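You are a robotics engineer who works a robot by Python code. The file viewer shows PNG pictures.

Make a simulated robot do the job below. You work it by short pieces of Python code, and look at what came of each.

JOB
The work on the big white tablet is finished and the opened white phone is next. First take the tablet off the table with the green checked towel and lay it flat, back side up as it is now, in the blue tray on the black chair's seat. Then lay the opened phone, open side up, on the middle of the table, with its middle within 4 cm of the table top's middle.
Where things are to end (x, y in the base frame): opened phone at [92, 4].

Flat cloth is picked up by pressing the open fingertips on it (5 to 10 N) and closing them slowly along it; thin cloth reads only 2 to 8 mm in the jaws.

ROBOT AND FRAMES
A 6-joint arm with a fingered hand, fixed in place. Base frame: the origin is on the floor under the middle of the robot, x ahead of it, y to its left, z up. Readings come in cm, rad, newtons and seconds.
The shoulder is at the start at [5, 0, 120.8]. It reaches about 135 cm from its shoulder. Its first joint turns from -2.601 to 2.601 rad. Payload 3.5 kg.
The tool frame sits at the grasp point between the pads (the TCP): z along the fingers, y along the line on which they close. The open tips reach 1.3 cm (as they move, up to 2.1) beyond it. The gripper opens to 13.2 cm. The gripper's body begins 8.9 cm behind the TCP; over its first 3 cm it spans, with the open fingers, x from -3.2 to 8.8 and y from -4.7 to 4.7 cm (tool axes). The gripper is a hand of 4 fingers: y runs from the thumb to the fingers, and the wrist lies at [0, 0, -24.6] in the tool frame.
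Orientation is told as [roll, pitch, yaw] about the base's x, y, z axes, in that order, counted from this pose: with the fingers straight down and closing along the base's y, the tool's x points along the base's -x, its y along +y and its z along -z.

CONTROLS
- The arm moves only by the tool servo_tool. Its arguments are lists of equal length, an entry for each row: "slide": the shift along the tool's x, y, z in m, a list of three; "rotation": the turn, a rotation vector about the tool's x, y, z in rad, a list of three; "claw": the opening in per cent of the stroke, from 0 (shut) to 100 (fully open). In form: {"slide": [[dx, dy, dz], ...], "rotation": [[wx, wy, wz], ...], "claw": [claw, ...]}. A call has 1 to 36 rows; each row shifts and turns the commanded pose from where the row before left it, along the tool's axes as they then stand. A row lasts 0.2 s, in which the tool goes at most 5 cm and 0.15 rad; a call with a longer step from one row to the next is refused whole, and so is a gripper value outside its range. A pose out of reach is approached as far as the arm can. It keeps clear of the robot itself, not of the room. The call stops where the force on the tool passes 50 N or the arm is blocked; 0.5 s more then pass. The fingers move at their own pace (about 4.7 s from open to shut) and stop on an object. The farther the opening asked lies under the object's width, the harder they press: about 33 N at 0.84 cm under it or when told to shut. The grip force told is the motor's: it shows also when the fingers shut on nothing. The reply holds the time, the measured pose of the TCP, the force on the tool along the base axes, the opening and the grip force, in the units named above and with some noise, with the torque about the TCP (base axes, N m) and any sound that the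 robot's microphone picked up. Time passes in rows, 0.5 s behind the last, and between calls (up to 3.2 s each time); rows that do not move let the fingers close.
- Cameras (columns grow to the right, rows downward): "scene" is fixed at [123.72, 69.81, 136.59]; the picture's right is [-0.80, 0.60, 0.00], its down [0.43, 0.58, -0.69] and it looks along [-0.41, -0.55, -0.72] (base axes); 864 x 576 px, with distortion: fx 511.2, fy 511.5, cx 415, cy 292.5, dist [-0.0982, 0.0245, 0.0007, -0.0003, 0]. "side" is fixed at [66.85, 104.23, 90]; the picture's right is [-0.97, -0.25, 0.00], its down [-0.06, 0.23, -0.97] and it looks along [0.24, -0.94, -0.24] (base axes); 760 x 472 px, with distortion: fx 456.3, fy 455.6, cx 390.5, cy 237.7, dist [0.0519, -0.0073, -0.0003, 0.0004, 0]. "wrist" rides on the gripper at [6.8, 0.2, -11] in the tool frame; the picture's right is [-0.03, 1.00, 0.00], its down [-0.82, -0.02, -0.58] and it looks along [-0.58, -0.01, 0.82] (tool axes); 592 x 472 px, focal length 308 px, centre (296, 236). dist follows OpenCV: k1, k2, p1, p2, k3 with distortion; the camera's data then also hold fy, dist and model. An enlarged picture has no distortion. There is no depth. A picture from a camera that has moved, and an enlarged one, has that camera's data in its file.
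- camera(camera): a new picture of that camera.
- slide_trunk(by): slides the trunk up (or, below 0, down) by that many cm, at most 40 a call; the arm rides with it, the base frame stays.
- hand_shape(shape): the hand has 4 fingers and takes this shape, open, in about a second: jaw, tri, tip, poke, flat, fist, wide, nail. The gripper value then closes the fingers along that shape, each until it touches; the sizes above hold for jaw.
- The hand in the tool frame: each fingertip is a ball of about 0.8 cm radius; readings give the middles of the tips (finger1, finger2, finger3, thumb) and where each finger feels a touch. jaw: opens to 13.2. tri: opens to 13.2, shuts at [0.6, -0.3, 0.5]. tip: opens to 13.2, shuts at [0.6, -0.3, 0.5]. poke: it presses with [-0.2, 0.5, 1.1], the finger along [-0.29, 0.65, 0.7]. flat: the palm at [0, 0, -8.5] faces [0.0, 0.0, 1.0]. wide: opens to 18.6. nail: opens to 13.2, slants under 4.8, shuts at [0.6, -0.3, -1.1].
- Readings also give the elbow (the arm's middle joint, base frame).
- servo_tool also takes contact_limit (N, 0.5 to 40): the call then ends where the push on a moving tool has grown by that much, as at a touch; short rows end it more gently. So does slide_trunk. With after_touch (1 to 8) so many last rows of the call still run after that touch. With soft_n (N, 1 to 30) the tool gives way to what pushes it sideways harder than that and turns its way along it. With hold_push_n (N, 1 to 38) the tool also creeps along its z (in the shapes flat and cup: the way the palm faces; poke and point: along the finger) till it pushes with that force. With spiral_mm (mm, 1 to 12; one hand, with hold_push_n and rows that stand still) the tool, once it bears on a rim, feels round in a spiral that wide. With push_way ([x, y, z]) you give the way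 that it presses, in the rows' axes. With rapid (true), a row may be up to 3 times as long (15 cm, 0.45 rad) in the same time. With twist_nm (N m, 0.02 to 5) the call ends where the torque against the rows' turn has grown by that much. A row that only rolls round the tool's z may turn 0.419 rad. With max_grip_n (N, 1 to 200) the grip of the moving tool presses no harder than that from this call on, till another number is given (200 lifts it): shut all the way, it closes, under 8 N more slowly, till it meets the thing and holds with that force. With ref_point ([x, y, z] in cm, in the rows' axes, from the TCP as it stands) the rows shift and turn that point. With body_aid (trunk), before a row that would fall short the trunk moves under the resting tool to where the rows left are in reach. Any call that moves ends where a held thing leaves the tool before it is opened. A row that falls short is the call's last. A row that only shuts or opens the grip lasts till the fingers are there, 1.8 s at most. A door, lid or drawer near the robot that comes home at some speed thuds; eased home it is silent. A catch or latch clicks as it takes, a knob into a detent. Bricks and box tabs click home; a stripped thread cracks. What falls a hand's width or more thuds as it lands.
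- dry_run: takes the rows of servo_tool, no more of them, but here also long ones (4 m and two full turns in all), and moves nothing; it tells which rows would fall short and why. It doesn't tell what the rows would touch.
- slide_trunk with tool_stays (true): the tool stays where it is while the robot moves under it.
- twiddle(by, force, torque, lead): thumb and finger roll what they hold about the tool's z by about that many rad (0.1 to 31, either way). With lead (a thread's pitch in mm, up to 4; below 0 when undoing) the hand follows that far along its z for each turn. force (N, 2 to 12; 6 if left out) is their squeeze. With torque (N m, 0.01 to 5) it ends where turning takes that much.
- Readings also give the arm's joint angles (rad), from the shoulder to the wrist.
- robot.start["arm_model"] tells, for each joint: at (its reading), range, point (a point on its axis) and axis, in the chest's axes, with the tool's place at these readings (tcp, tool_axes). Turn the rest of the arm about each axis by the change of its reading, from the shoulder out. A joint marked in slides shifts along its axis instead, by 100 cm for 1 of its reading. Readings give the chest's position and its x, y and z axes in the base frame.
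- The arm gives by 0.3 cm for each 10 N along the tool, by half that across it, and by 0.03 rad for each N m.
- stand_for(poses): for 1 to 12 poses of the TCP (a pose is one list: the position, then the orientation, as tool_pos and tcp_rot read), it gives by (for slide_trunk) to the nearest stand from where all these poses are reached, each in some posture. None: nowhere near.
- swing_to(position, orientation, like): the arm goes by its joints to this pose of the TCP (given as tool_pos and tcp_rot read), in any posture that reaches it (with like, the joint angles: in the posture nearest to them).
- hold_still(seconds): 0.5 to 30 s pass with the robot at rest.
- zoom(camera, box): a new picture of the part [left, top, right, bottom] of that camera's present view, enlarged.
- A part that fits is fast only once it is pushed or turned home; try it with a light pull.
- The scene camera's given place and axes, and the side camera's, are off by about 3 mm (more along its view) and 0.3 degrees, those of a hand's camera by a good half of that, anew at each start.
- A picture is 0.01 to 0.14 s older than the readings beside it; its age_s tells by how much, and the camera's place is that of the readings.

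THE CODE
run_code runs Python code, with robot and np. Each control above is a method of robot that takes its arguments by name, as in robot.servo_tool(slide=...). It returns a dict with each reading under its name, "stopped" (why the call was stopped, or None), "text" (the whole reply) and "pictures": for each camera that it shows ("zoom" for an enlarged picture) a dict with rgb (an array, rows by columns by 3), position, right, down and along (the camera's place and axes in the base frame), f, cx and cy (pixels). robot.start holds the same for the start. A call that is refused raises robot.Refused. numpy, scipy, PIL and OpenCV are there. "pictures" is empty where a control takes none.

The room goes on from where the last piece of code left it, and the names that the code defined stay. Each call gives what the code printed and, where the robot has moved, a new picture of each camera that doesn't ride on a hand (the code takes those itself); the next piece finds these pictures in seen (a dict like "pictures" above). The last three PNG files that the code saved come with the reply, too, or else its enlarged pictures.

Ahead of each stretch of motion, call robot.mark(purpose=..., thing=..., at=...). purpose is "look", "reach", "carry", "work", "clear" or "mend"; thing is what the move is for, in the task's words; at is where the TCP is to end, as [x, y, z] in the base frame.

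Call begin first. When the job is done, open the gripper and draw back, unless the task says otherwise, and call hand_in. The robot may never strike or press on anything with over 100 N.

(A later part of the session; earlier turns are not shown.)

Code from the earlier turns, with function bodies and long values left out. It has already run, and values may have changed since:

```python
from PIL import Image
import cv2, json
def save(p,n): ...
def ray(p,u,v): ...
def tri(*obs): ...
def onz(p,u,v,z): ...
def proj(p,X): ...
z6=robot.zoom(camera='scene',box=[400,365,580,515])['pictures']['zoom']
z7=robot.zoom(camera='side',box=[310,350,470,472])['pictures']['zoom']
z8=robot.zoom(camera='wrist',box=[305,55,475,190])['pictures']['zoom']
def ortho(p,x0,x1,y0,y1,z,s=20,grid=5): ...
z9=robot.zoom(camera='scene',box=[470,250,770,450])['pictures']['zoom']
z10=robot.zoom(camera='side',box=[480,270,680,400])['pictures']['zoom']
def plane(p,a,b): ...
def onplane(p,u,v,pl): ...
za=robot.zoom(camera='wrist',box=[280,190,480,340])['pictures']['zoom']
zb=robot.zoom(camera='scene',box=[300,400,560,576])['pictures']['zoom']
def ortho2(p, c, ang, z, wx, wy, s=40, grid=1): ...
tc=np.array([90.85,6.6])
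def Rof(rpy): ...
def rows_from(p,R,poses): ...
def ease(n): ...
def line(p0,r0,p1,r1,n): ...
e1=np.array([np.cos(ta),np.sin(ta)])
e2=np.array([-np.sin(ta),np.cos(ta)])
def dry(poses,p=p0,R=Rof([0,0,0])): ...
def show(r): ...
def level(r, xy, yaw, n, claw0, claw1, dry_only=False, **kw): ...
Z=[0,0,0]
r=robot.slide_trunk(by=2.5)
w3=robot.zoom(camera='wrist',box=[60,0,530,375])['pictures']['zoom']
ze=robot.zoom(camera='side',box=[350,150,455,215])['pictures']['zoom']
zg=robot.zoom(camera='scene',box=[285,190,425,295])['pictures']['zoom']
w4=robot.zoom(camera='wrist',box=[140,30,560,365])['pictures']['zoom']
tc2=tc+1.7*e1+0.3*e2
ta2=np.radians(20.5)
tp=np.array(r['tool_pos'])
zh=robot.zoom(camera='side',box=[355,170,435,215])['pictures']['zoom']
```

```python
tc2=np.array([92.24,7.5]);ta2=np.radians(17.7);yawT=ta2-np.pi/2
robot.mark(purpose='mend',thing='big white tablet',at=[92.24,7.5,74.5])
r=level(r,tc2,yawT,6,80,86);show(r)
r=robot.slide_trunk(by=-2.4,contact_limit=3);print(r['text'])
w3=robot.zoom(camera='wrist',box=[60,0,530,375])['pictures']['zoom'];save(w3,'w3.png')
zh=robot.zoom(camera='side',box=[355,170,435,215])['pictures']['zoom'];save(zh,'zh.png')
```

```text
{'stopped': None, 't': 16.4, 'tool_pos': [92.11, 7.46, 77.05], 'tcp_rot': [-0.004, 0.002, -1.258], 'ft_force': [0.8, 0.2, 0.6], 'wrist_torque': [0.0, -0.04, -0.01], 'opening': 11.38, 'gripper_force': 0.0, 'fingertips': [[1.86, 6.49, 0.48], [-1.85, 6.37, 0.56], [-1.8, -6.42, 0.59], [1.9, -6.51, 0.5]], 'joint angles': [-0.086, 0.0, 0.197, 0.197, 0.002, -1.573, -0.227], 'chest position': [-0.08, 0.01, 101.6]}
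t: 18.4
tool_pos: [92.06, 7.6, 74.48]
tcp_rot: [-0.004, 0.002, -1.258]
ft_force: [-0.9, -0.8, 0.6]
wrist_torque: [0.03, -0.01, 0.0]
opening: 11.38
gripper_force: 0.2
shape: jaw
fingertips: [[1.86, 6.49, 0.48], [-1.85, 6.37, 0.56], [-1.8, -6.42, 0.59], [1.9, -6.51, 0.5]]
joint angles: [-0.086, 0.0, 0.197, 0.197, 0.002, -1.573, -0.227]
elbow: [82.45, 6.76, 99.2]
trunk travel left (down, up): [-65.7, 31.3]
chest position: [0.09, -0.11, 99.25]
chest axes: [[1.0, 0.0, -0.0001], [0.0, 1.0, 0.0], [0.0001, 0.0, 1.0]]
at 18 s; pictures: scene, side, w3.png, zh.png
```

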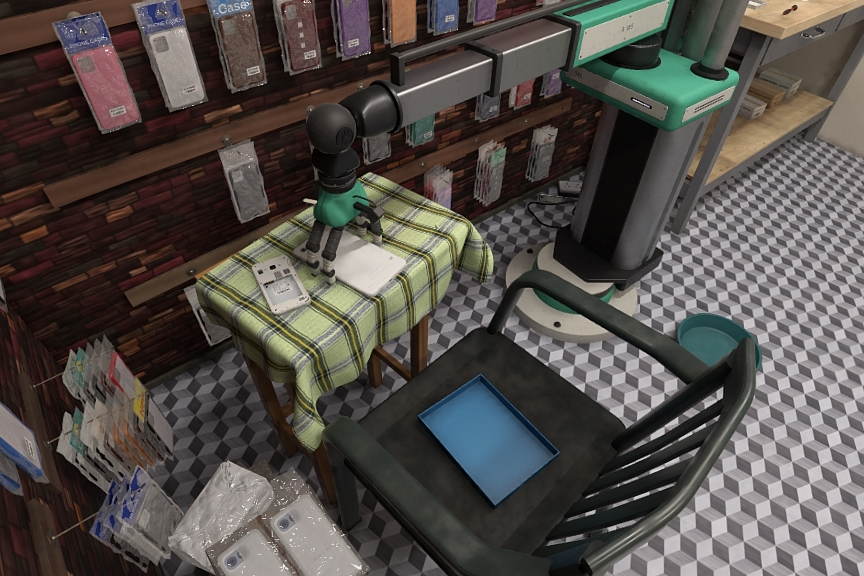

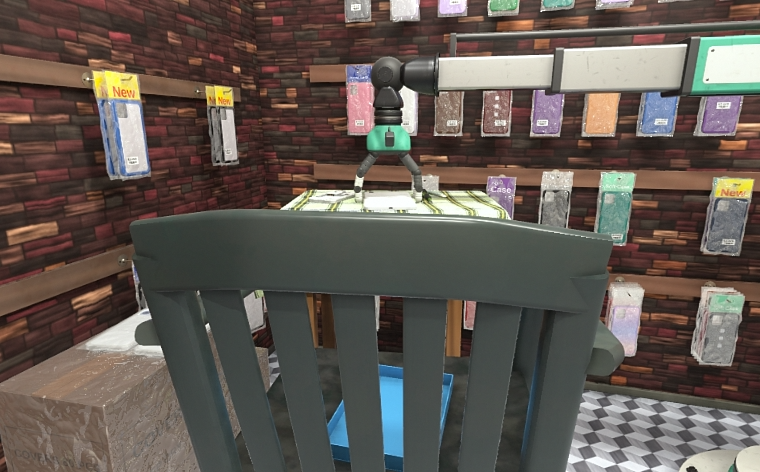

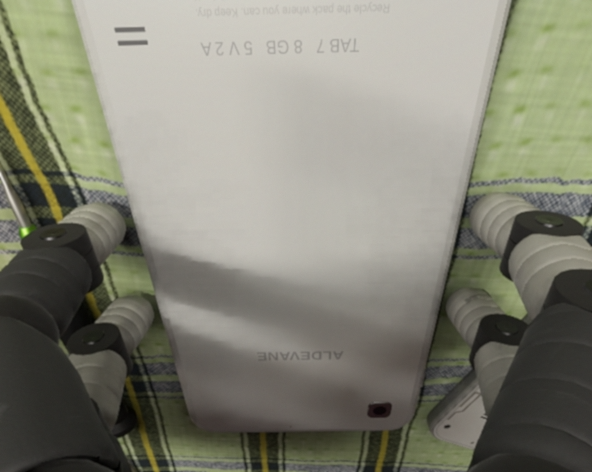

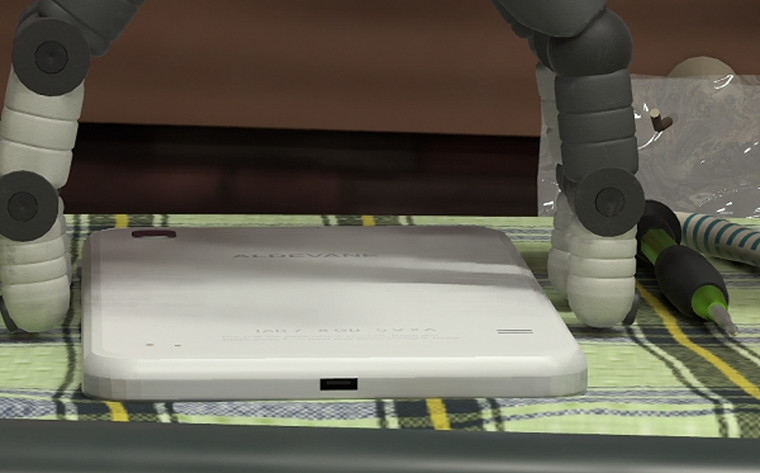

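```python
r=robot.slide_trunk(by=-0.17,contact_limit=3);print(r['text'])
r=robot.servo_tool(slide=[Z]*5,rotation=[Z]*5,claw=[82,77,70,70,70],max_grip_n=14);print(r['text'])
w3=robot.zoom(camera='wrist',box=[60,0,530,375])['pictures']['zoom'];save(w3,'w3.png')
zh=robot.zoom(camera='side',box=[350,170,430,215])['pictures']['zoom'];save(zh,'zh.png')
```

```text
t: 19.0
tool_pos: [92.05, 7.59, 74.4]
tcp_rot: [-0.004, 0.002, -1.258]
ft_force: [-0.2, 0.1, 1.6]
wrist_torque: [-0.02, -0.04, 0.03]
opening: 11.38
gripper_force: 0.0
shape: jaw
fingertips: [[1.86, 6.49, 0.48], [-1.85, 6.37, 0.56], [-1.8, -6.42, 0.59], [1.9, -6.51, 0.5]]
joint angles: [-0.086, 0.0, 0.197, 0.197, 0.002, -1.573, -0.227]
elbow: [82.25, 6.7, 98.94]
trunk travel left (down, up): [-65.5, 31.5]
chest position: [-0.07, 0.12, 99.15]
chest axes: [[1.0, 0.0, 0.0001], [0.0, 1.0, 0.0], [-0.0001, 0.0, 1.0]]
t: 20.4
tool_pos: [92.06, 7.58, 74.42]
tcp_rot: [-0.002, 0.0, -1.258]
ft_force: [0.5, 0.2, 2.4]
mean force: [0.38, -0.01, 3.76]
wrist_torque: [-0.06, -0.02, 0.0]
opening: 10.35
gripper_force: 13.8
shape: jaw
fingertips: [[1.76, 5.92, 0.6], [-1.7, 5.91, 0.66], [-1.78, -5.92, 0.68], [1.9, -5.89, 0.48]]
touch: [[1.74, 5.46, 0.58], [-1.79, 5.43, 0.67], [-1.71, -5.45, 0.49], [1.91, -5.42, 0.51]]
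joint angles: [-0.086, 0.0, 0.197, 0.197, 0.0, -1.571, -0.227]
elbow: [82.07, 6.76, 98.92]
joints allow a turn about the tool's z of: [3.142, -2.793]
trunk travel left (down, up): [-65.5, 31.5]
chest position: [-0.08, 0.12, 99.16]
chest axes: [[1.0, 0.0, 0.0003], [0.0, 1.0, 0.0], [-0.0003, 0.0, 1.0]]
at 21 s; pictures: scene, side, w3.png, zh.png
```

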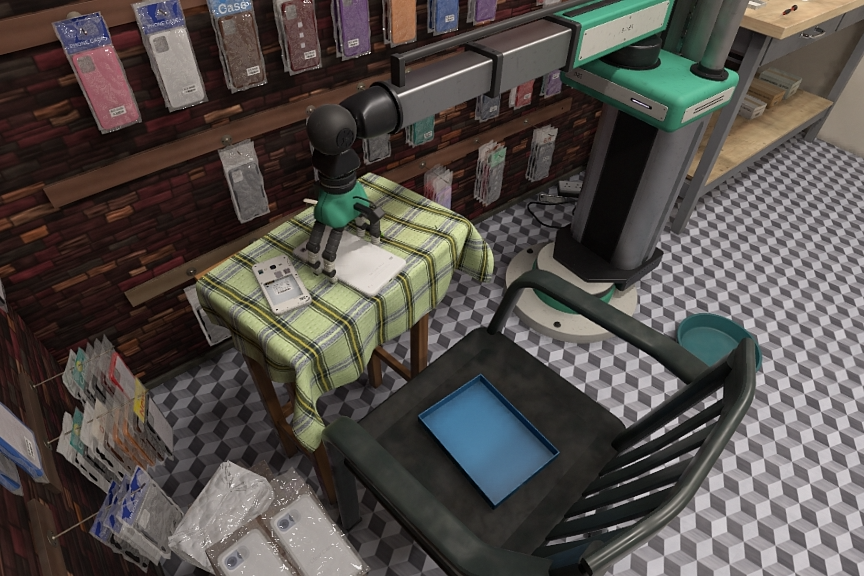

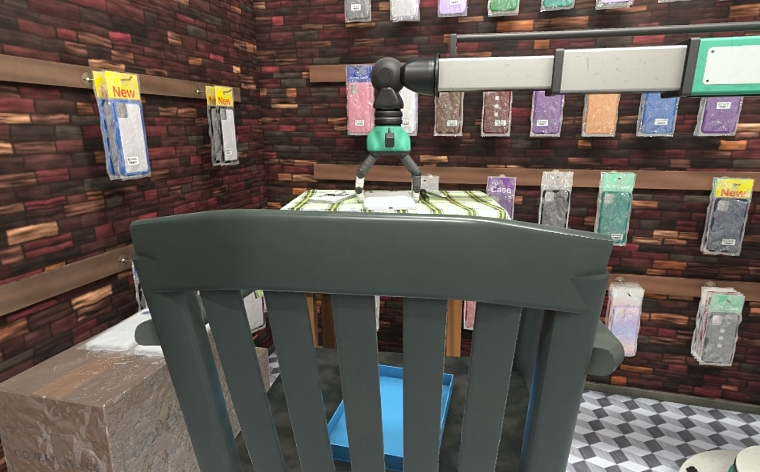

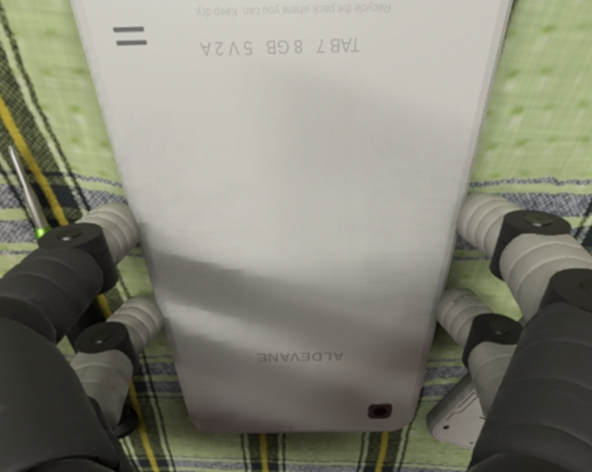

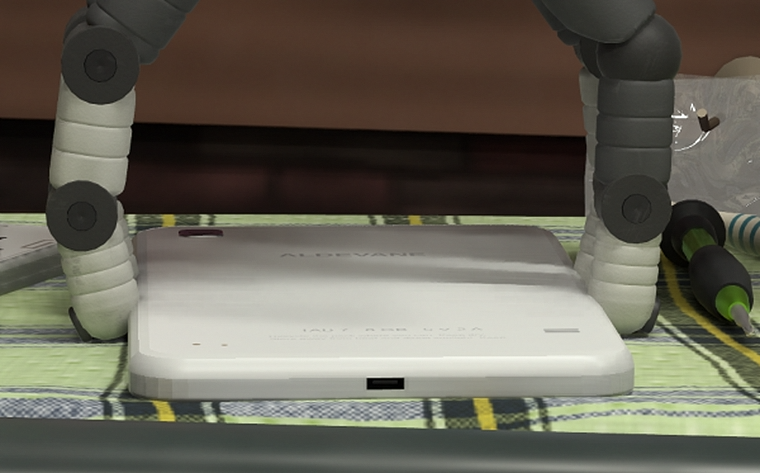

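```python
robot.mark(purpose='carry',thing='big white tablet',at=[83.2,39.2,44.3])
r=robot.slide_trunk(by=1.2);print(r['text'])
w5=robot.zoom(camera='wrist',box=[60,0,530,375])['pictures']['zoom'];save(w5,'w3.png')
zh=robot.zoom(camera='side',box=[350,170,430,215])['pictures']['zoom'];save(zh,'zh.png')
```

```text
t: 21.6
tool_pos: [92.03, 7.56, 75.7]
tcp_rot: [-0.004, 0.002, -1.258]
ft_force: [0.4, 0.0, -3.0]
wrist_torque: [-0.01, 0.0, 0.02]
opening: 10.34
gripper_force: 13.4
shape: jaw
fingertips: [[1.83, 5.94, 0.58], [-1.7, 5.91, 0.66], [-1.78, -5.92, 0.68], [1.9, -5.89, 0.48]]
touch: [[1.84, 5.4, 0.56], [-1.8, 5.42, 0.54], [-1.75, -5.41, 0.62], [1.88, -5.41, 0.43]]
joint angles: [-0.086, 0.0, 0.197, 0.197, 0.002, -1.573, -0.227]
elbow: [82.45, 6.44, 100.65]
trunk travel left (down, up): [-66.7, 30.3]
chest position: [0.02, -0.02, 100.35]
chest axes: [[1.0, 0.0, -0.0002], [0.0, 1.0, 0.0], [0.0002, 0.0, 1.0]]
at 22 s; pictures: scene, side, w3.png, zh.png
```

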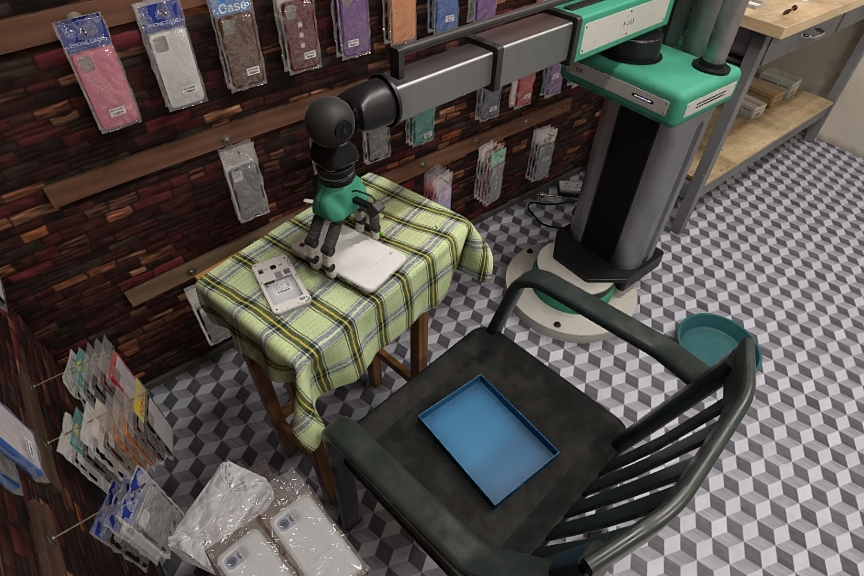

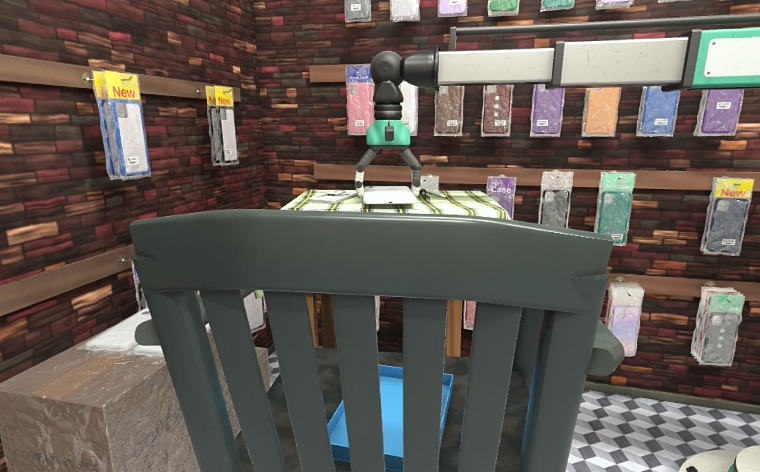

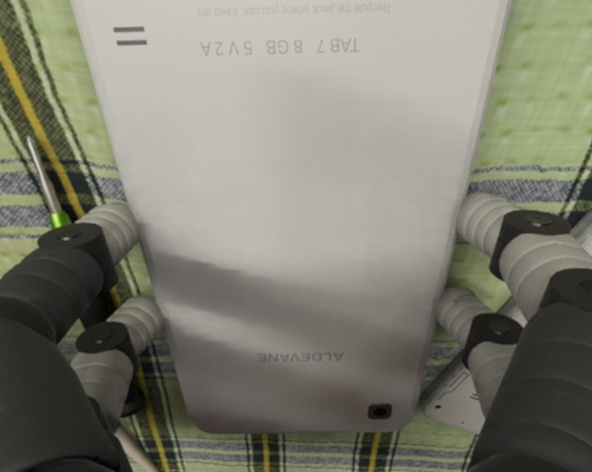

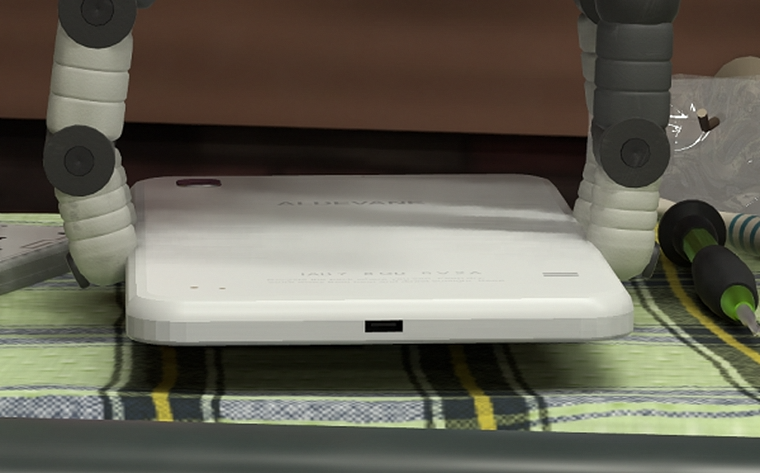

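```python
zi=robot.zoom(camera='side',box=[500,10,760,130])['pictures']['zoom']
zj=robot.zoom(camera='scene',box=[380,0,680,160])['pictures']['zoom']
h=0.086;a=np.array([np.cos(h),np.sin(h),0]);b=np.array([-np.sin(h),np.cos(h),0]);o=np.array([5,0,100.3])
def draw(p,polys,n):
    im=np.asarray(p['rgb']).astype(np.uint8).copy()
    for P in polys:
        uv=proj(p,np.array(P));cv2.polylines(im,[np.round(uv*16).astype(np.int32)],True,(255,0,0),1,cv2.LINE_AA,4)
    Image.fromarray(im).save(n)
def ring(rr,w,hh): return [o+a*rr+b*sy*w+np.array([0,0,sz*hh]) for sy,sz in((1,1),(1,-1),(-1,-1),(-1,1))]
P=[ring(54,4,4.5),ring(32,5,5.5)]
draw(zi,P,'zi.png');draw(zj,P,'zj.png')
# arm footprint at the tray, underside height
h=np.arctan2(39.2,78.2);a=np.array([np.cos(h),np.sin(h),0]);b=np.array([-np.sin(h),np.cos(h),0]);o=np.array([5,0,62.5])
draw(z9,[[o+a*40+b*4.5,o+a*70+b*4.5,o+a*70-b*4.5,o+a*40-b*4.5]],'zk.png')
pl=plane(zb,(215,85),(570,430))
for uv in [(250,280),(350,277),(450,272)]: print(onplane(za,*uv,pl))
pl=plane(zb,(110,130),(490,490))
for uv in [(250,331),(350,327),(450,322)]: print(onplane(za,*uv,pl))
```

```text
[106.65  34.39  64.31]
[105.93  40.5   64.97]
[105.18  46.44  65.47]
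[111.67  34.96  64.02]
[110.62  41.33  64.8 ]
[109.6   47.44  65.48]
at 22 s; pictures: zi.png, zj.png, zk.png
```

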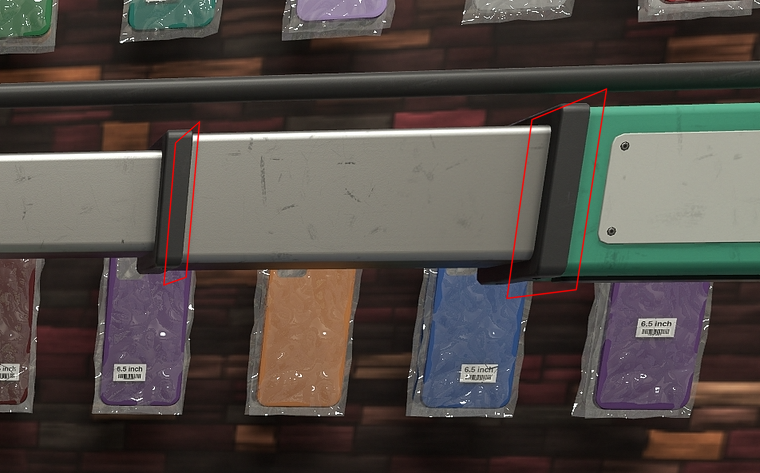

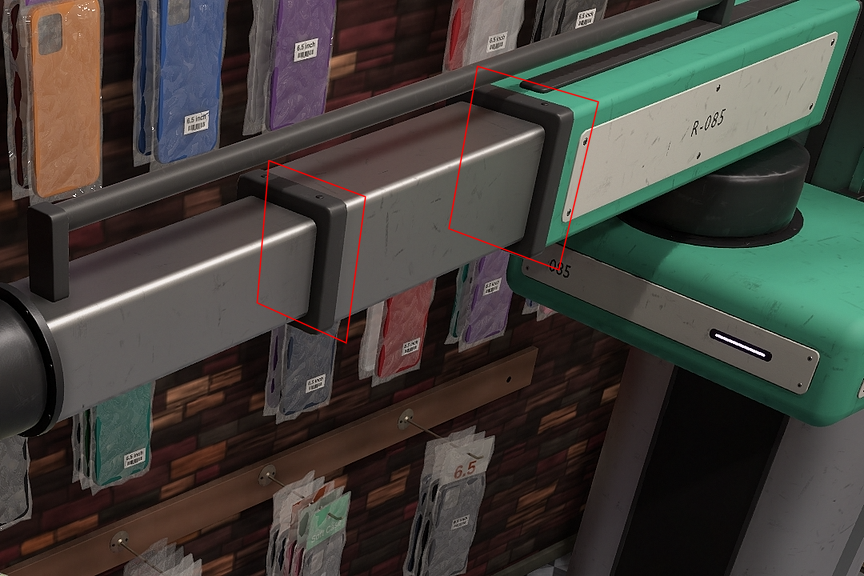

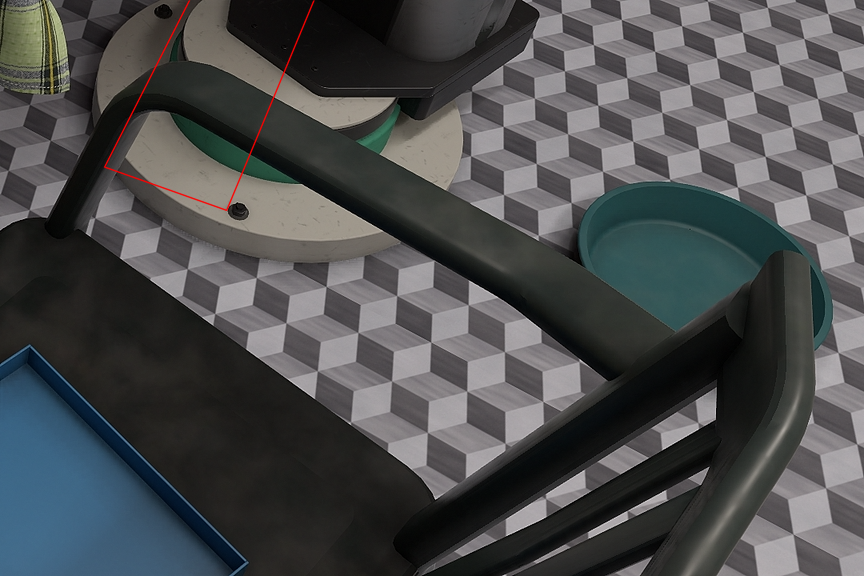

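```python
r=robot.slide_trunk(by=2.3);show(r)
assert r['stopped'] is None
r=level(r,[83.22,38.7],-np.pi/2,17,70,70);print(r['text'])
w6=robot.camera(camera='wrist')['pictures']['wrist'];save(w6,'w6.png')
w5=robot.zoom(camera='wrist',box=[60,0,530,375])['pictures']['zoom'];save(w5,'w3.png')
w7=robot.zoom(camera='wrist',box=[0,80,200,280])['pictures']['zoom'];save(w7,'w7.png')
```

```text
{'stopped': None, 't': 22.8, 'tool_pos': [92.17, 7.5, 78.05], 'tcp_rot': [-0.004, 0.002, -1.258], 'ft_force': [-0.7, 0.6, -2.7], 'wrist_torque': [0.0, 0.01, -0.02], 'opening': 10.33, 'gripper_force': 13.7, 'fingertips': [[1.83, 5.94, 0.58], [-1.7, 5.91, 0.66], [-1.78, -5.92, 0.68], [1.9, -5.89, 0.48]], 'touch': [[1.8, 5.37, 0.62], [-1.77, 5.46, 0.58], [-1.84, -5.37, 0.61], [1.9, -5.41, 0.41]], 'joint angles': [-0.086, 0.0, 0.197, 0.197, 0.002, -1.573, -0.227], 'chest position': [0.17, 0.03, 102.7]}
t: 26.6
tool_pos: [83.25, 38.7, 78.0]
tcp_rot: [0.002, 0.002, -1.575]
ft_force: [1.1, 0.2, -2.8]
wrist_torque: [-0.04, 0.0, 0.01]
opening: 10.33
gripper_force: 14.0
shape: jaw
fingertips: [[1.83, 5.94, 0.58], [-1.7, 5.91, 0.66], [-1.78, -5.92, 0.68], [1.9, -5.89, 0.48]]
touch: [[1.77, 5.43, 0.52], [-1.81, 5.42, 0.62], [-1.74, -5.45, 0.56], [1.89, -5.4, 0.36]]
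joint angles: [-0.459, 0.0, 0.195, 0.197, 0.002, -1.569, 0.464]
elbow: [73.98, 34.2, 102.55]
joints allow a turn about the tool's z of: [2.443, -3.316]
trunk travel left (down, up): [-69.0, 28.0]
chest position: [0.16, 0.04, 102.71]
chest axes: [[1.0, 0.0, -0.0002], [0.0, 1.0, -0.0001], [0.0002, 0.0001, 1.0]]
at 27 s; pictures: scene, side, w6.png, w3.png, w7.png
```

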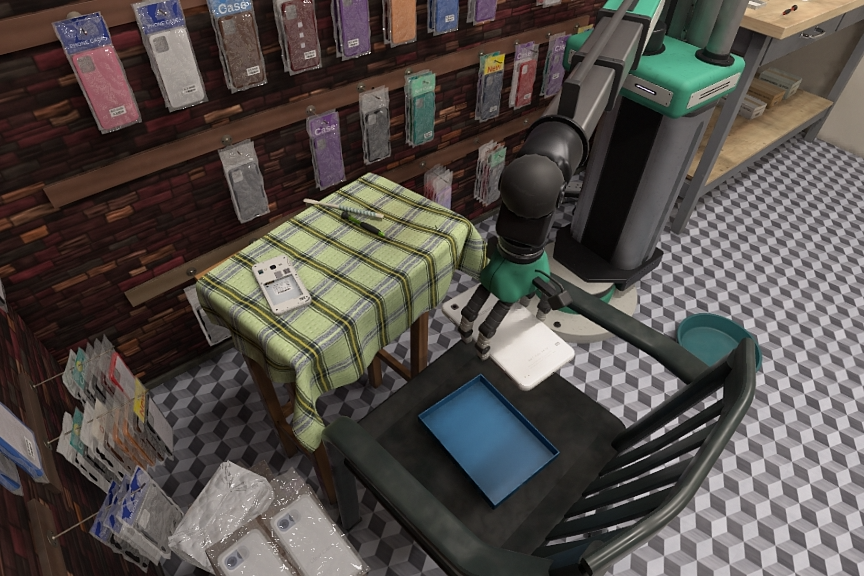

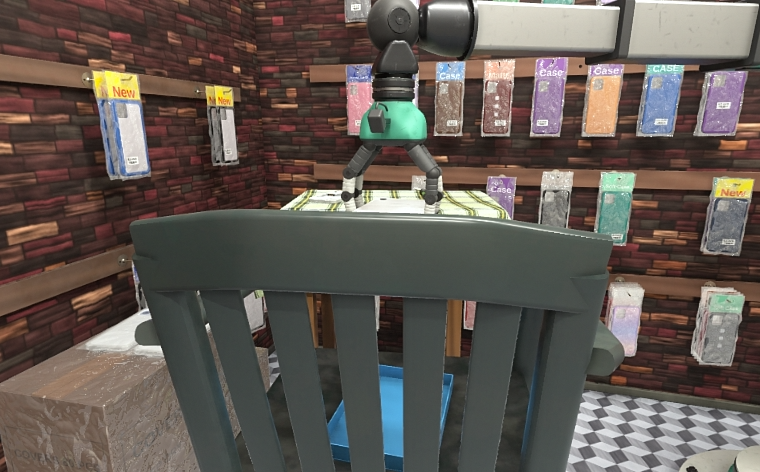

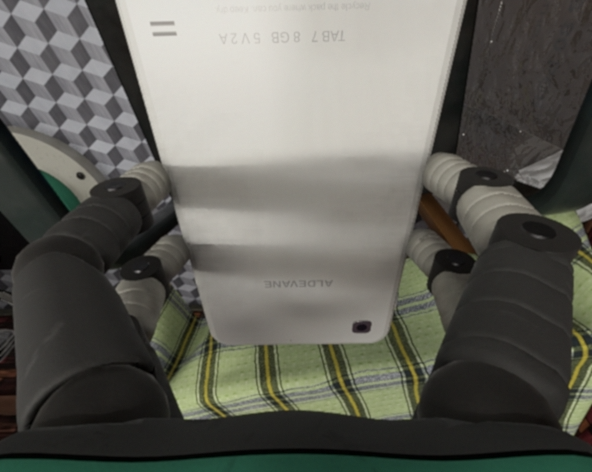

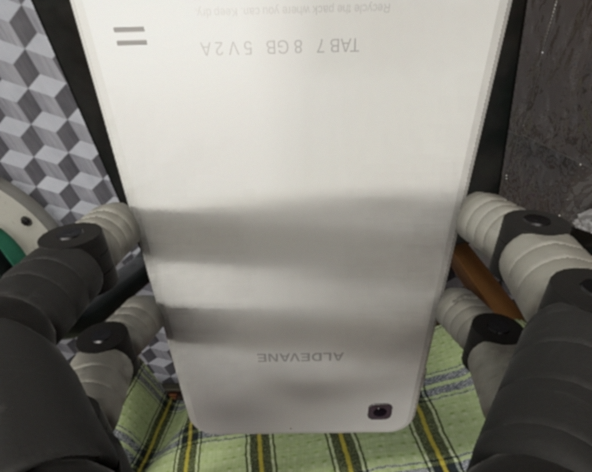

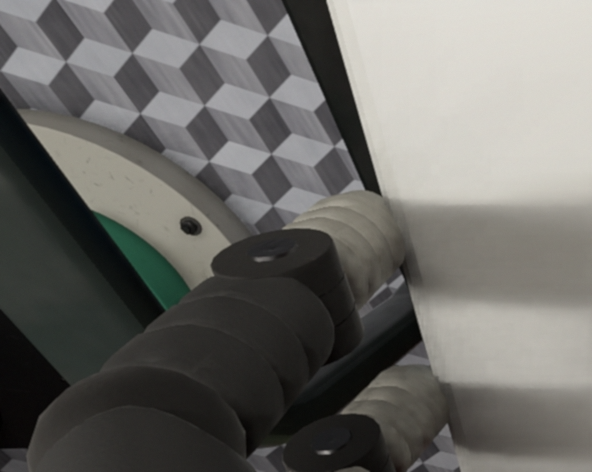

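```python
pls=[plane(z9,(260,90),(520,228)),plane(z10,(455,181),(525,262)),plane(w7,(0,308),(70,388))]
pls=[(o,n*np.sign(n[2])) for o,n in pls]
pin=[plane(z9,(260,157),(500,298)),plane(w7,(0,92),(168,310))]
pin=[(o,-n*np.sign(n[2])) for o,n in pin]
print([n for o,n in pls+pin])
for rr in (0.8,1.3):
  for y in (27,30,35,45):
    A=np.array([[n[0],n[2]] for o,n in pls]);bb=np.array([n@o-rr-n[1]*y for o,n in pls])
    s=np.linalg.lstsq(A,bb,rcond=None)[0];print(rr,y,'x',s[0].round(2),'top',(s[1]+rr).round(2),A@s-bb)
for z in (62,63,64):
    print(z,[onz(z9,*uv,z) for uv in [(260,90),(210,65),(180,61),(150,72)]])
print(tri((z6,175,201),(z8,74,373)),tri((z6,388,57),(z7,613,139)))
for uv,xy in [((388,57),(74.95,27.95)),((669,342),(74.95,50.45))]:
    o,d=ray(z6,*uv);t=((np.array(xy)-o[:2])@d[:2])/(d[:2]@d[:2]);print(o+t*d)
for uv,xy in [((390,37),(74.95,27.95)),((685,331),(74.95,50.45))]:
    o,d=ray(z6,*uv);t=((np.array(xy)-o[:2])@d[:2])/(d[:2]@d[:2]);print(o+t*d)
zi=robot.zoom(camera='side',box=[540,0,720,100])['pictures']['zoom']
h=0.459;a=np.array([np.cos(h),np.sin(h),0]);b=np.array([-np.sin(h),np.cos(h),0]);o=np.array([5,0,102.65])
draw(zi,[ring(55.5,3.6,4)],'zi.png')
```

```text
[array([-0.68, -0.14,  0.72]), array([-0.73, -0.13,  0.67]), array([-0.63, -0.11,  0.77]), array([ 0.72,  0.13, -0.68]), array([ 0.71,  0.15, -0.69])]
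0.8 27 x 57.04 top 64.33 [ 0.15 -0.08 -0.07]
0.8 30 x 56.48 top 64.32 [ 0.1  -0.06 -0.05]
0.8 35 x 55.54 top 64.31 [ 0.02 -0.01 -0.01]
0.8 45 x 53.67 top 64.3 [-0.16  0.08  0.07]
1.3 27 x 57.39 top 64.46 [ 0.16 -0.08 -0.07]
1.3 30 x 56.83 top 64.46 [ 0.1  -0.06 -0.05]
1.3 35 x 55.89 top 64.45 [ 0.02 -0.01 -0.01]
1.3 45 x 54.02 top 64.44 [-0.15  0.08  0.07]
62 [array([54.19, 28.43, 62.  ]), array([55.23, 24.24, 62.  ]), array([56.78, 22.54, 62.  ]), array([59.53, 22.02, 62.  ])]
63 [array([55.12, 28.99, 63.  ]), array([56.15, 24.86, 63.  ]), array([57.67, 23.17, 63.  ]), array([60.4 , 22.67, 63.  ])]
64 [array([56.06, 29.54, 64.  ]), array([57.06, 25.47, 64.  ]), array([58.57, 23.81, 64.  ]), array([61.26, 23.31, 64.  ])]
(array([91.09, 28.3 , 43.87]), array([0.05, 0.05])) (array([75.08, 27.93, 42.84]), array([0.18, 0.18]))
[75.   27.89 43.05]
[75.13 50.   43.36]
[75.05 27.84 45.08]
[74.95 50.45 45.13]
at 27 s; pictures: zi.png
```

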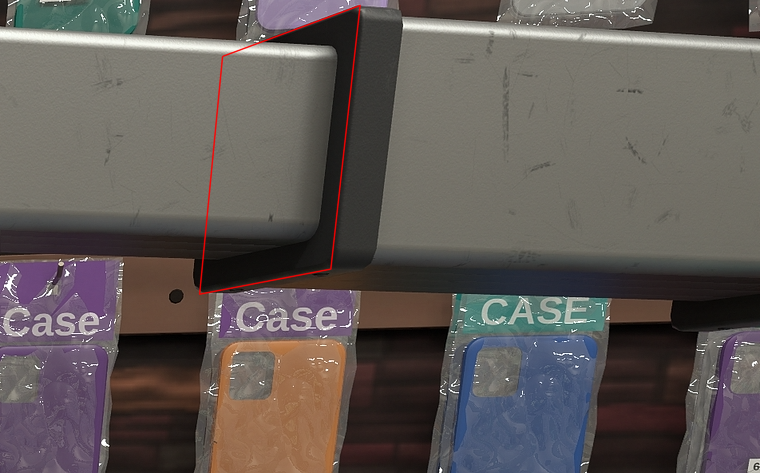

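```python
r=robot.slide_trunk(by=-32.3);print(r['text'])
assert r['stopped'] is None and r['gripper_force']>8
r=robot.slide_trunk(by=-1.4,contact_limit=2.5);print(r['text'])
w6=robot.camera(camera='wrist')['pictures']['wrist'];save(w6,'w6.png')
zk=robot.zoom(camera='side',box=[310,350,470,472])['pictures']['zoom'];save(zk,'zk.png')
zl=robot.zoom(camera='scene',box=[400,365,580,515])['pictures']['zoom'];save(zl,'zl.png')
```

```text
t: 30.8
tool_pos: [83.28, 38.78, 45.6]
tcp_rot: [0.002, 0.002, -1.575]
ft_force: [1.0, 0.0, -3.3]
wrist_torque: [-0.03, -0.02, 0.02]
opening: 10.33
gripper_force: 13.3
shape: jaw
fingertips: [[1.83, 5.94, 0.58], [-1.7, 5.91, 0.66], [-1.78, -5.92, 0.68], [1.9, -5.89, 0.48]]
touch: [[1.72, 5.39, 0.57], [-1.78, 5.42, 0.64], [-1.78, -5.42, 0.54], [1.85, -5.41, 0.36]]
joint angles: [-0.459, 0.0, 0.197, 0.197, 0.002, -1.569, 0.464]
elbow: [73.95, 33.99, 70.26]
trunk travel left (down, up): [-36.7, 60.3]
chest position: [0.04, -0.05, 70.25]
chest axes: [[1.0, 0.0, -0.0002], [0.0, 1.0, -0.0001], [0.0002, 0.0001, 1.0]]
t: 32.2
tool_pos: [83.2, 38.82, 44.29]
tcp_rot: [0.002, 0.002, -1.575]
ft_force: [-0.4, -0.2, -4.2]
wrist_torque: [0.03, 0.04, -0.07]
opening: 10.33
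gripper_force: 13.6
shape: jaw
fingertips: [[1.83, 5.94, 0.58], [-1.7, 5.91, 0.66], [-1.78, -5.92, 0.68], [1.9, -5.89, 0.48]]
touch: [[1.79, 5.4, 0.66], [-1.72, 5.41, 0.61], [-1.76, -5.42, 0.57], [1.95, -5.52, 0.41]]
joint angles: [-0.459, 0.0, 0.197, 0.197, 0.002, -1.569, 0.464]
elbow: [74.37, 34.28, 68.83]
trunk travel left (down, up): [-35.3, 61.7]
chest position: [-0.02, -0.0, 69.02]
chest axes: [[1.0, 0.0, -0.0003], [0.0, 1.0, -0.0001], [0.0003, 0.0001, 1.0]]
at 32 s; pictures: scene, side, w6.png, zk.png, zl.png
```

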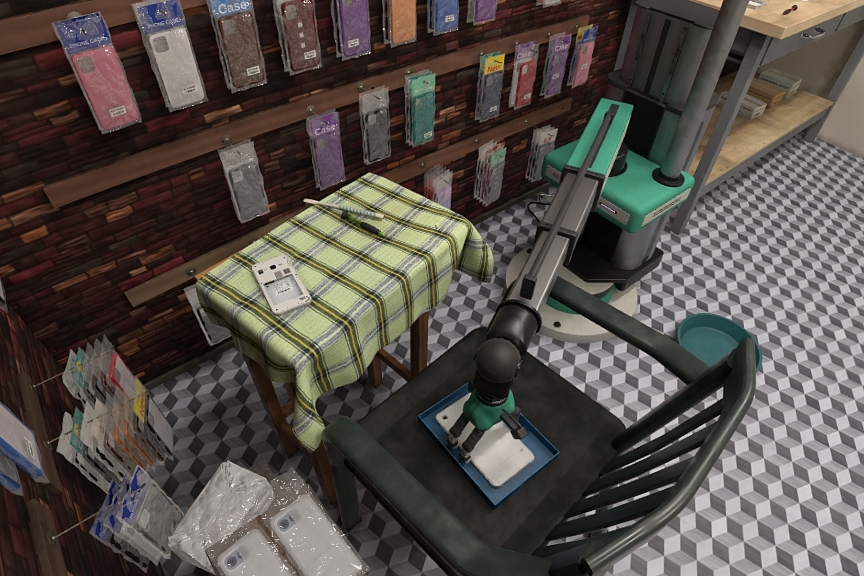

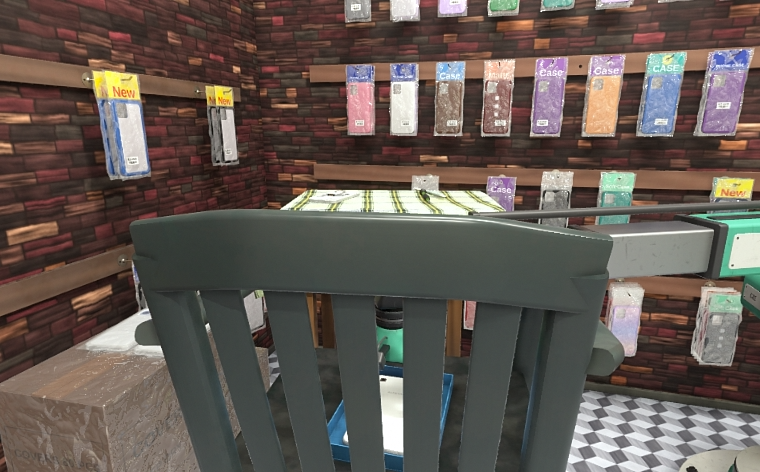

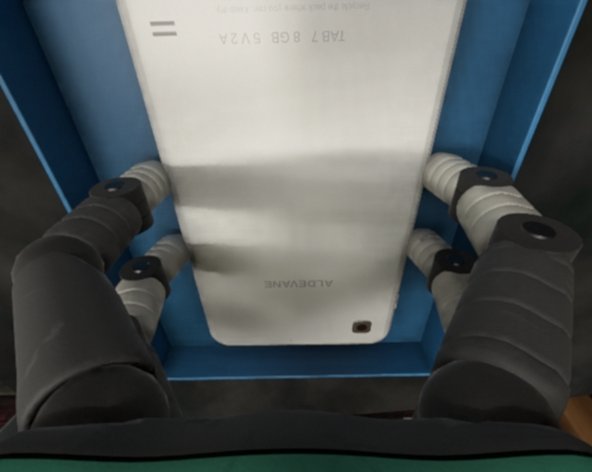

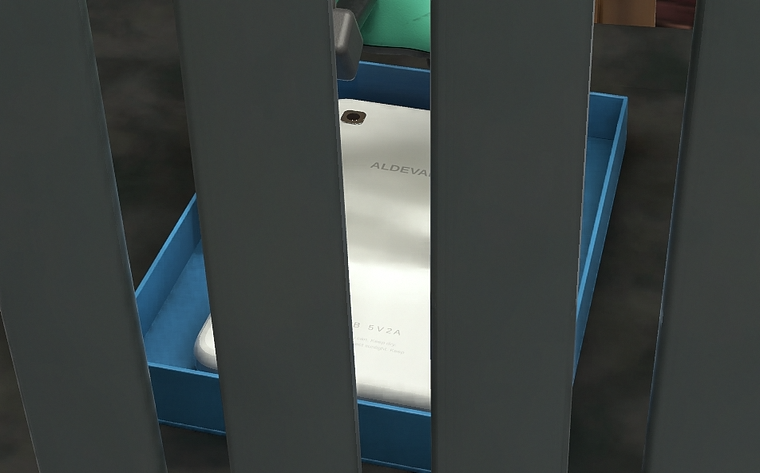

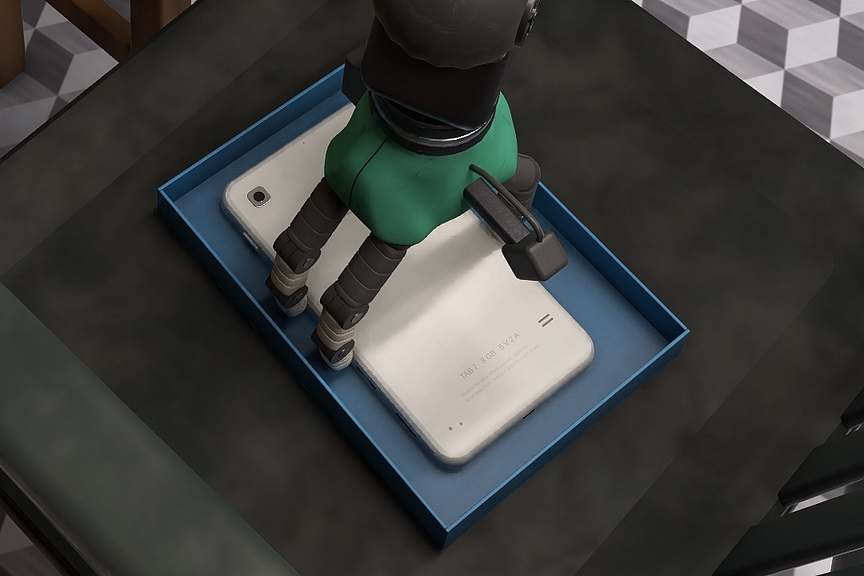

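```python
r=robot.slide_trunk(by=-0.3,contact_limit=2.5);print(r['text'])
```

```text
t: 33.2
tool_pos: [83.2, 38.82, 44.26]
tcp_rot: [0.002, 0.002, -1.575]
ft_force: [-0.5, -0.8, -2.7]
wrist_torque: [0.0, 0.04, 0.02]
opening: 10.34
gripper_force: 13.7
shape: jaw
fingertips: [[1.83, 5.94, 0.58], [-1.7, 5.91, 0.66], [-1.78, -5.92, 0.68], [1.92, -5.76, 0.54]]
touch: [[1.84, 5.36, 0.59], [-1.86, 5.41, 0.57], [-1.73, -5.42, 0.61], [1.89, -5.36, 0.45]]
joint angles: [-0.459, 0.0, 0.197, 0.197, 0.002, -1.569, 0.464]
elbow: [74.37, 34.28, 68.83]
trunk travel left (down, up): [-35.3, 61.7]
chest position: [-0.02, -0.0, 68.99]
chest axes: [[1.0, 0.0, -0.0003], [0.0, 1.0, -0.0001], [0.0003, 0.0001, 1.0]]
stopped: the force on the tool changed by as much as was asked; the commanded pose is now the measured one
at 33 s; pictures: scene, side
```

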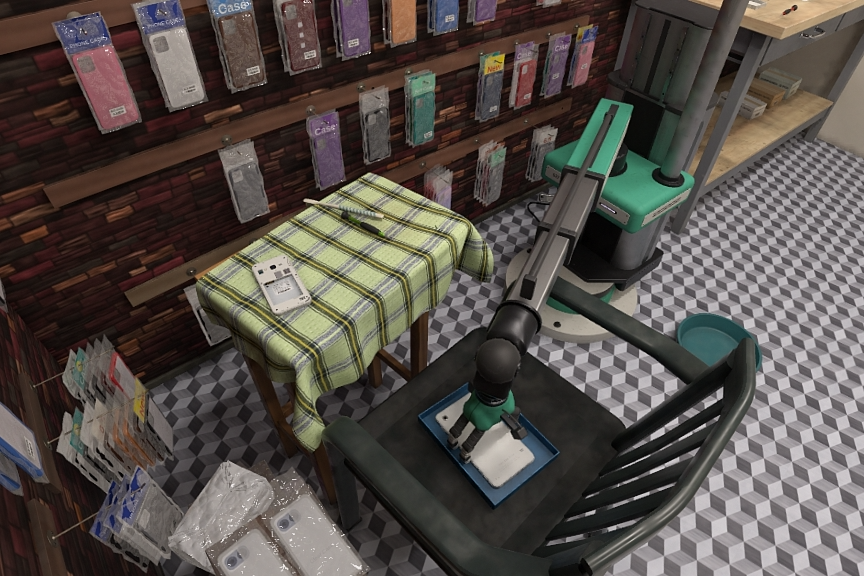

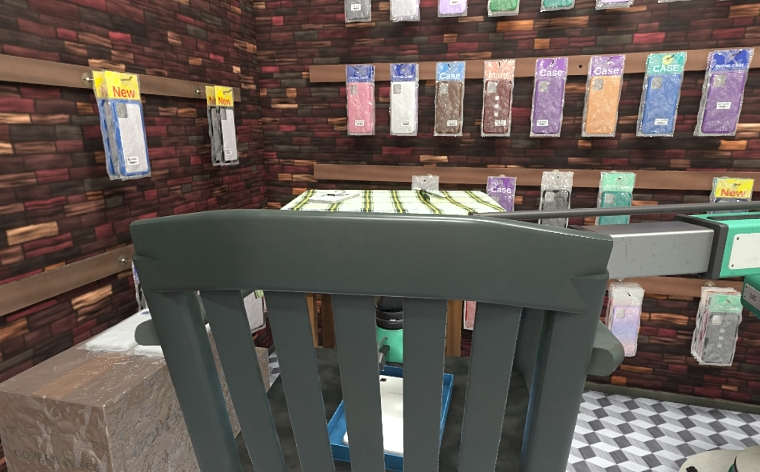

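```python
r=robot.slide_trunk(by=-0.15);print(r['text'])
zp=robot.zoom(camera='scene',box=[225,245,335,325])['pictures']['zoom'];save(zp,'zp.png')
zq=robot.zoom(camera='side',box=[295,175,375,220])['pictures']['zoom'];save(zq,'zq.png')
pc=np.array([105.8,6.1]);pa=np.radians(-10)
Image.fromarray(ortho2(zp,pc,pa,74.05,8,9,s=45)).save('o1.png')
```

```text
t: 33.7
tool_pos: [83.33, 38.74, 44.1]
tcp_rot: [0.002, 0.002, -1.575]
ft_force: [-0.2, -0.5, 2.5]
wrist_torque: [-0.05, -0.02, 0.0]
opening: 10.34
gripper_force: 13.9
shape: jaw
fingertips: [[1.83, 5.94, 0.58], [-1.7, 5.91, 0.66], [-1.78, -5.92, 0.68], [1.86, -5.92, 0.47]]
touch: [[1.72, 5.55, 0.63], [-1.77, 5.5, 0.67], [-1.91, -5.43, 0.72], [1.88, -5.41, 0.39]]
joint angles: [-0.459, 0.0, 0.197, 0.197, 0.002, -1.571, 0.464]
elbow: [74.36, 34.15, 68.68]
trunk travel left (down, up): [-35.1, 61.9]
chest position: [-0.01, 0.08, 68.68]
chest axes: [[1.0, 0.0, 0.0001], [0.0, 1.0, 0.0], [-0.0001, 0.0, 1.0]]
at 34 s; pictures: scene, side, zp.png, zq.png, o1.png
```

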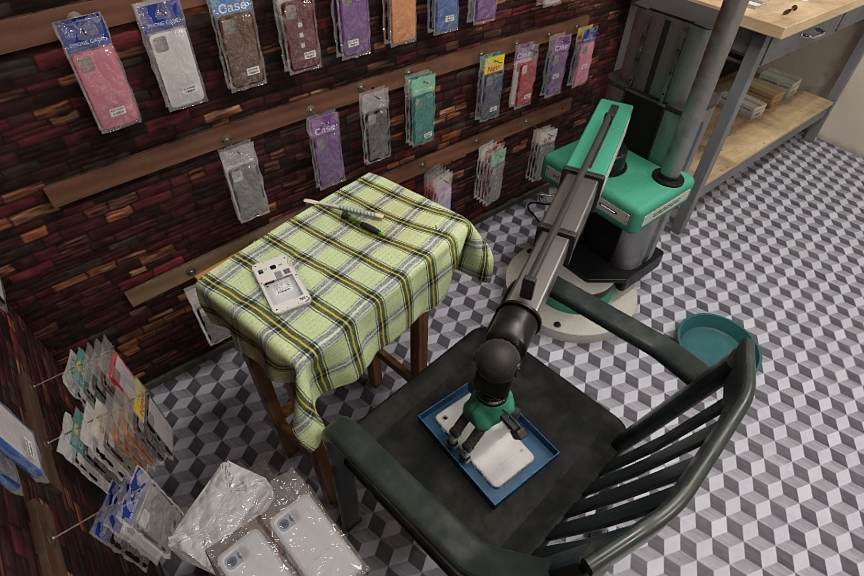

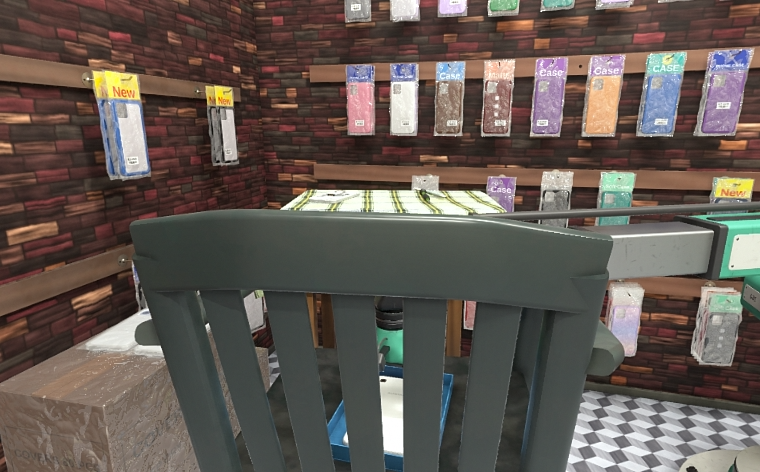

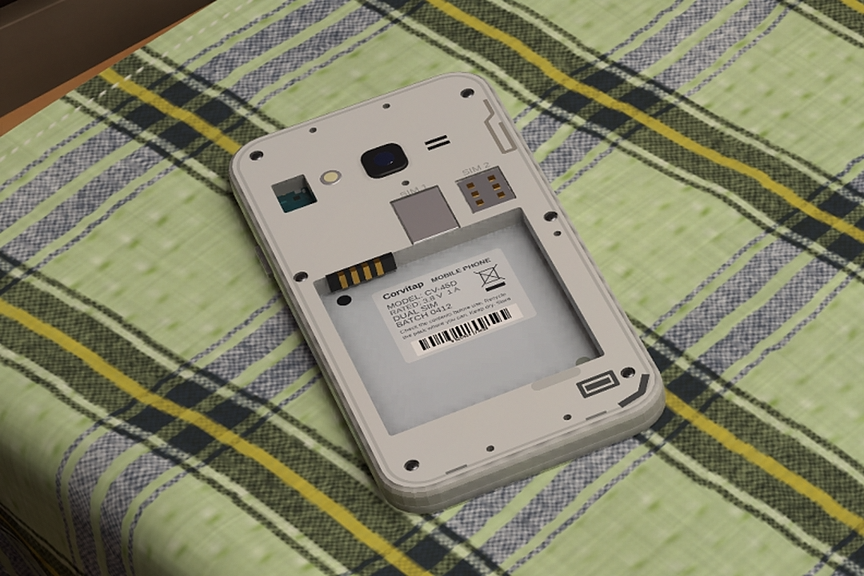

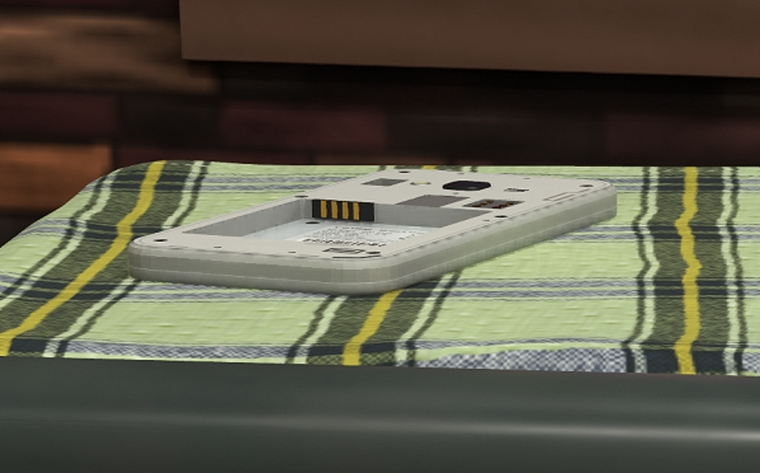

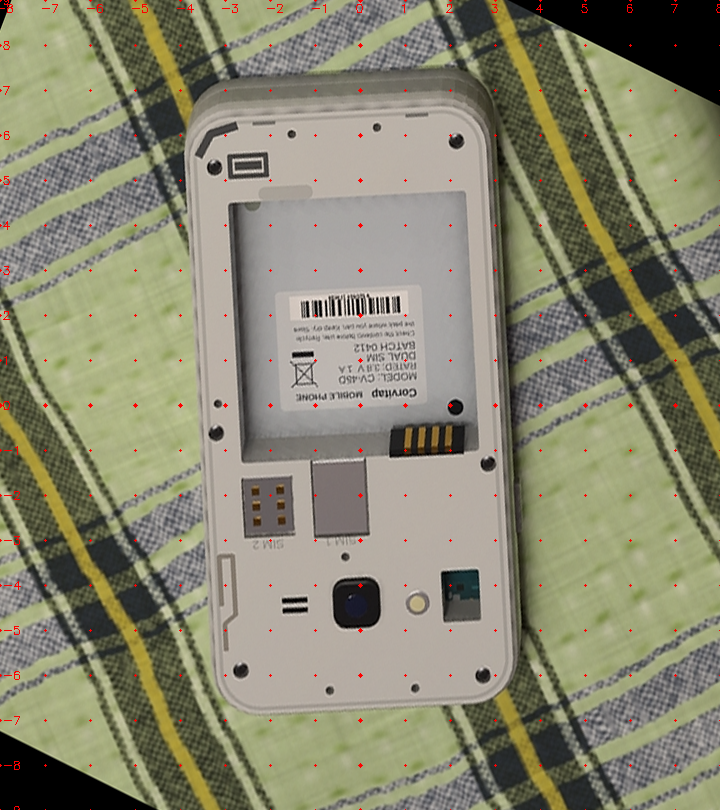

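```python
robot.mark(purpose='clear',thing='big white tablet',at=[83.25,38.75,78.0])
r=robot.servo_tool(slide=[Z]*2,rotation=[Z]*2,claw=[84,89]);show(r)
assert r['gripper_force']<2 and r['opening']>11.2
r=robot.slide_trunk(by=33.9);show(r)
assert r['stopped'] is None
pa=np.radians(-6.7);pc=np.array([105.05,6.1]);f1=np.array([np.cos(pa),np.sin(pa)]);f2=np.array([-np.sin(pa),np.cos(pa)])
gp=pc+0.5*f2;yawP=pa-np.pi/2
robot.mark(purpose='reach',thing='opened white phone',at=[float(gp[0]),float(gp[1]),74.45])
r=level(r,gp,yawP,14,89,57);print(r['text'])
w8=robot.zoom(camera='wrist',box=[110,20,490,323])['pictures']['zoom']
Image.fromarray(ortho2(w8,pc,pa,73.85,8,9,s=45)).save('o1.png')
zq=robot.zoom(camera='side',box=[290,160,380,220])['pictures']['zoom'];save(zq,'zq.png')
zl=robot.zoom(camera='scene',box=[400,365,580,515])['pictures']['zoom'];save(zl,'zl.png')
tp=np.array(r['tool_pos']);print((tp[:2]-pc)@f1,(tp[:2]-pc)@f2,(w8['position'][:2]-pc)@f1)
```

```text
{'stopped': None, 't': 35.8, 'tool_pos': [83.34, 38.75, 44.08], 'tcp_rot': [0.004, 0.002, -1.575], 'ft_force': [0.1, -0.3, 0.2], 'wrist_torque': [-0.01, -0.02, -0.04], 'opening': 11.66, 'gripper_force': 0.0, 'fingertips': [[1.76, 6.59, 0.52], [-1.84, 6.67, 0.5], [-1.8, -6.55, 0.51], [1.82, -6.75, 0.56]], 'joint angles': [-0.459, 0.0, 0.197, 0.197, 0.002, -1.569, 0.464], 'chest position': [0.0, 0.08, 68.66]}
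{'stopped': None, 't': 39.9, 'tool_pos': [83.25, 38.72, 77.98], 'tcp_rot': [0.004, 0.002, -1.575], 'ft_force': [0.1, 0.8, 0.3], 'wrist_torque': [0.01, 0.01, -0.03], 'opening': 11.71, 'gripper_force': 0.0, 'fingertips': [[1.76, 6.59, 0.52], [-1.84, 6.67, 0.5], [-1.8, -6.55, 0.51], [1.82, -6.75, 0.56]], 'joint angles': [-0.459, 0.0, 0.197, 0.197, 0.002, -1.569, 0.464], 'chest position': [-0.0, 0.01, 102.68]}
t: 43.3
tool_pos: [105.15, 6.62, 78.07]
tcp_rot: [-0.003, 0.0, -1.687]
ft_force: [-0.1, -0.1, 0.0]
wrist_torque: [-0.01, -0.01, -0.01]
opening: 7.63
gripper_force: 0.0
shape: jaw
fingertips: [[1.81, 4.54, 0.5], [-1.85, 4.49, 0.45], [-1.84, -4.51, 0.54], [1.88, -4.58, 0.47]]
joint angles: [-0.066, 0.0, 0.262, 0.262, 0.002, -1.574, 0.183]
elbow: [95.41, 5.87, 102.67]
joints allow a turn about the tool's z of: [2.793, -3.142]
trunk travel left (down, up): [-69.1, 27.9]
chest position: [-0.0, 0.01, 102.65]
chest axes: [[1.0, 0.0, 0.0], [0.0, 1.0, 0.0], [0.0, 0.0, 1.0]]
0.03864828166220378 0.5281158114699476 0.34127510599204725
at 43 s; pictures: scene, side, o1.png, zq.png, zl.png
```

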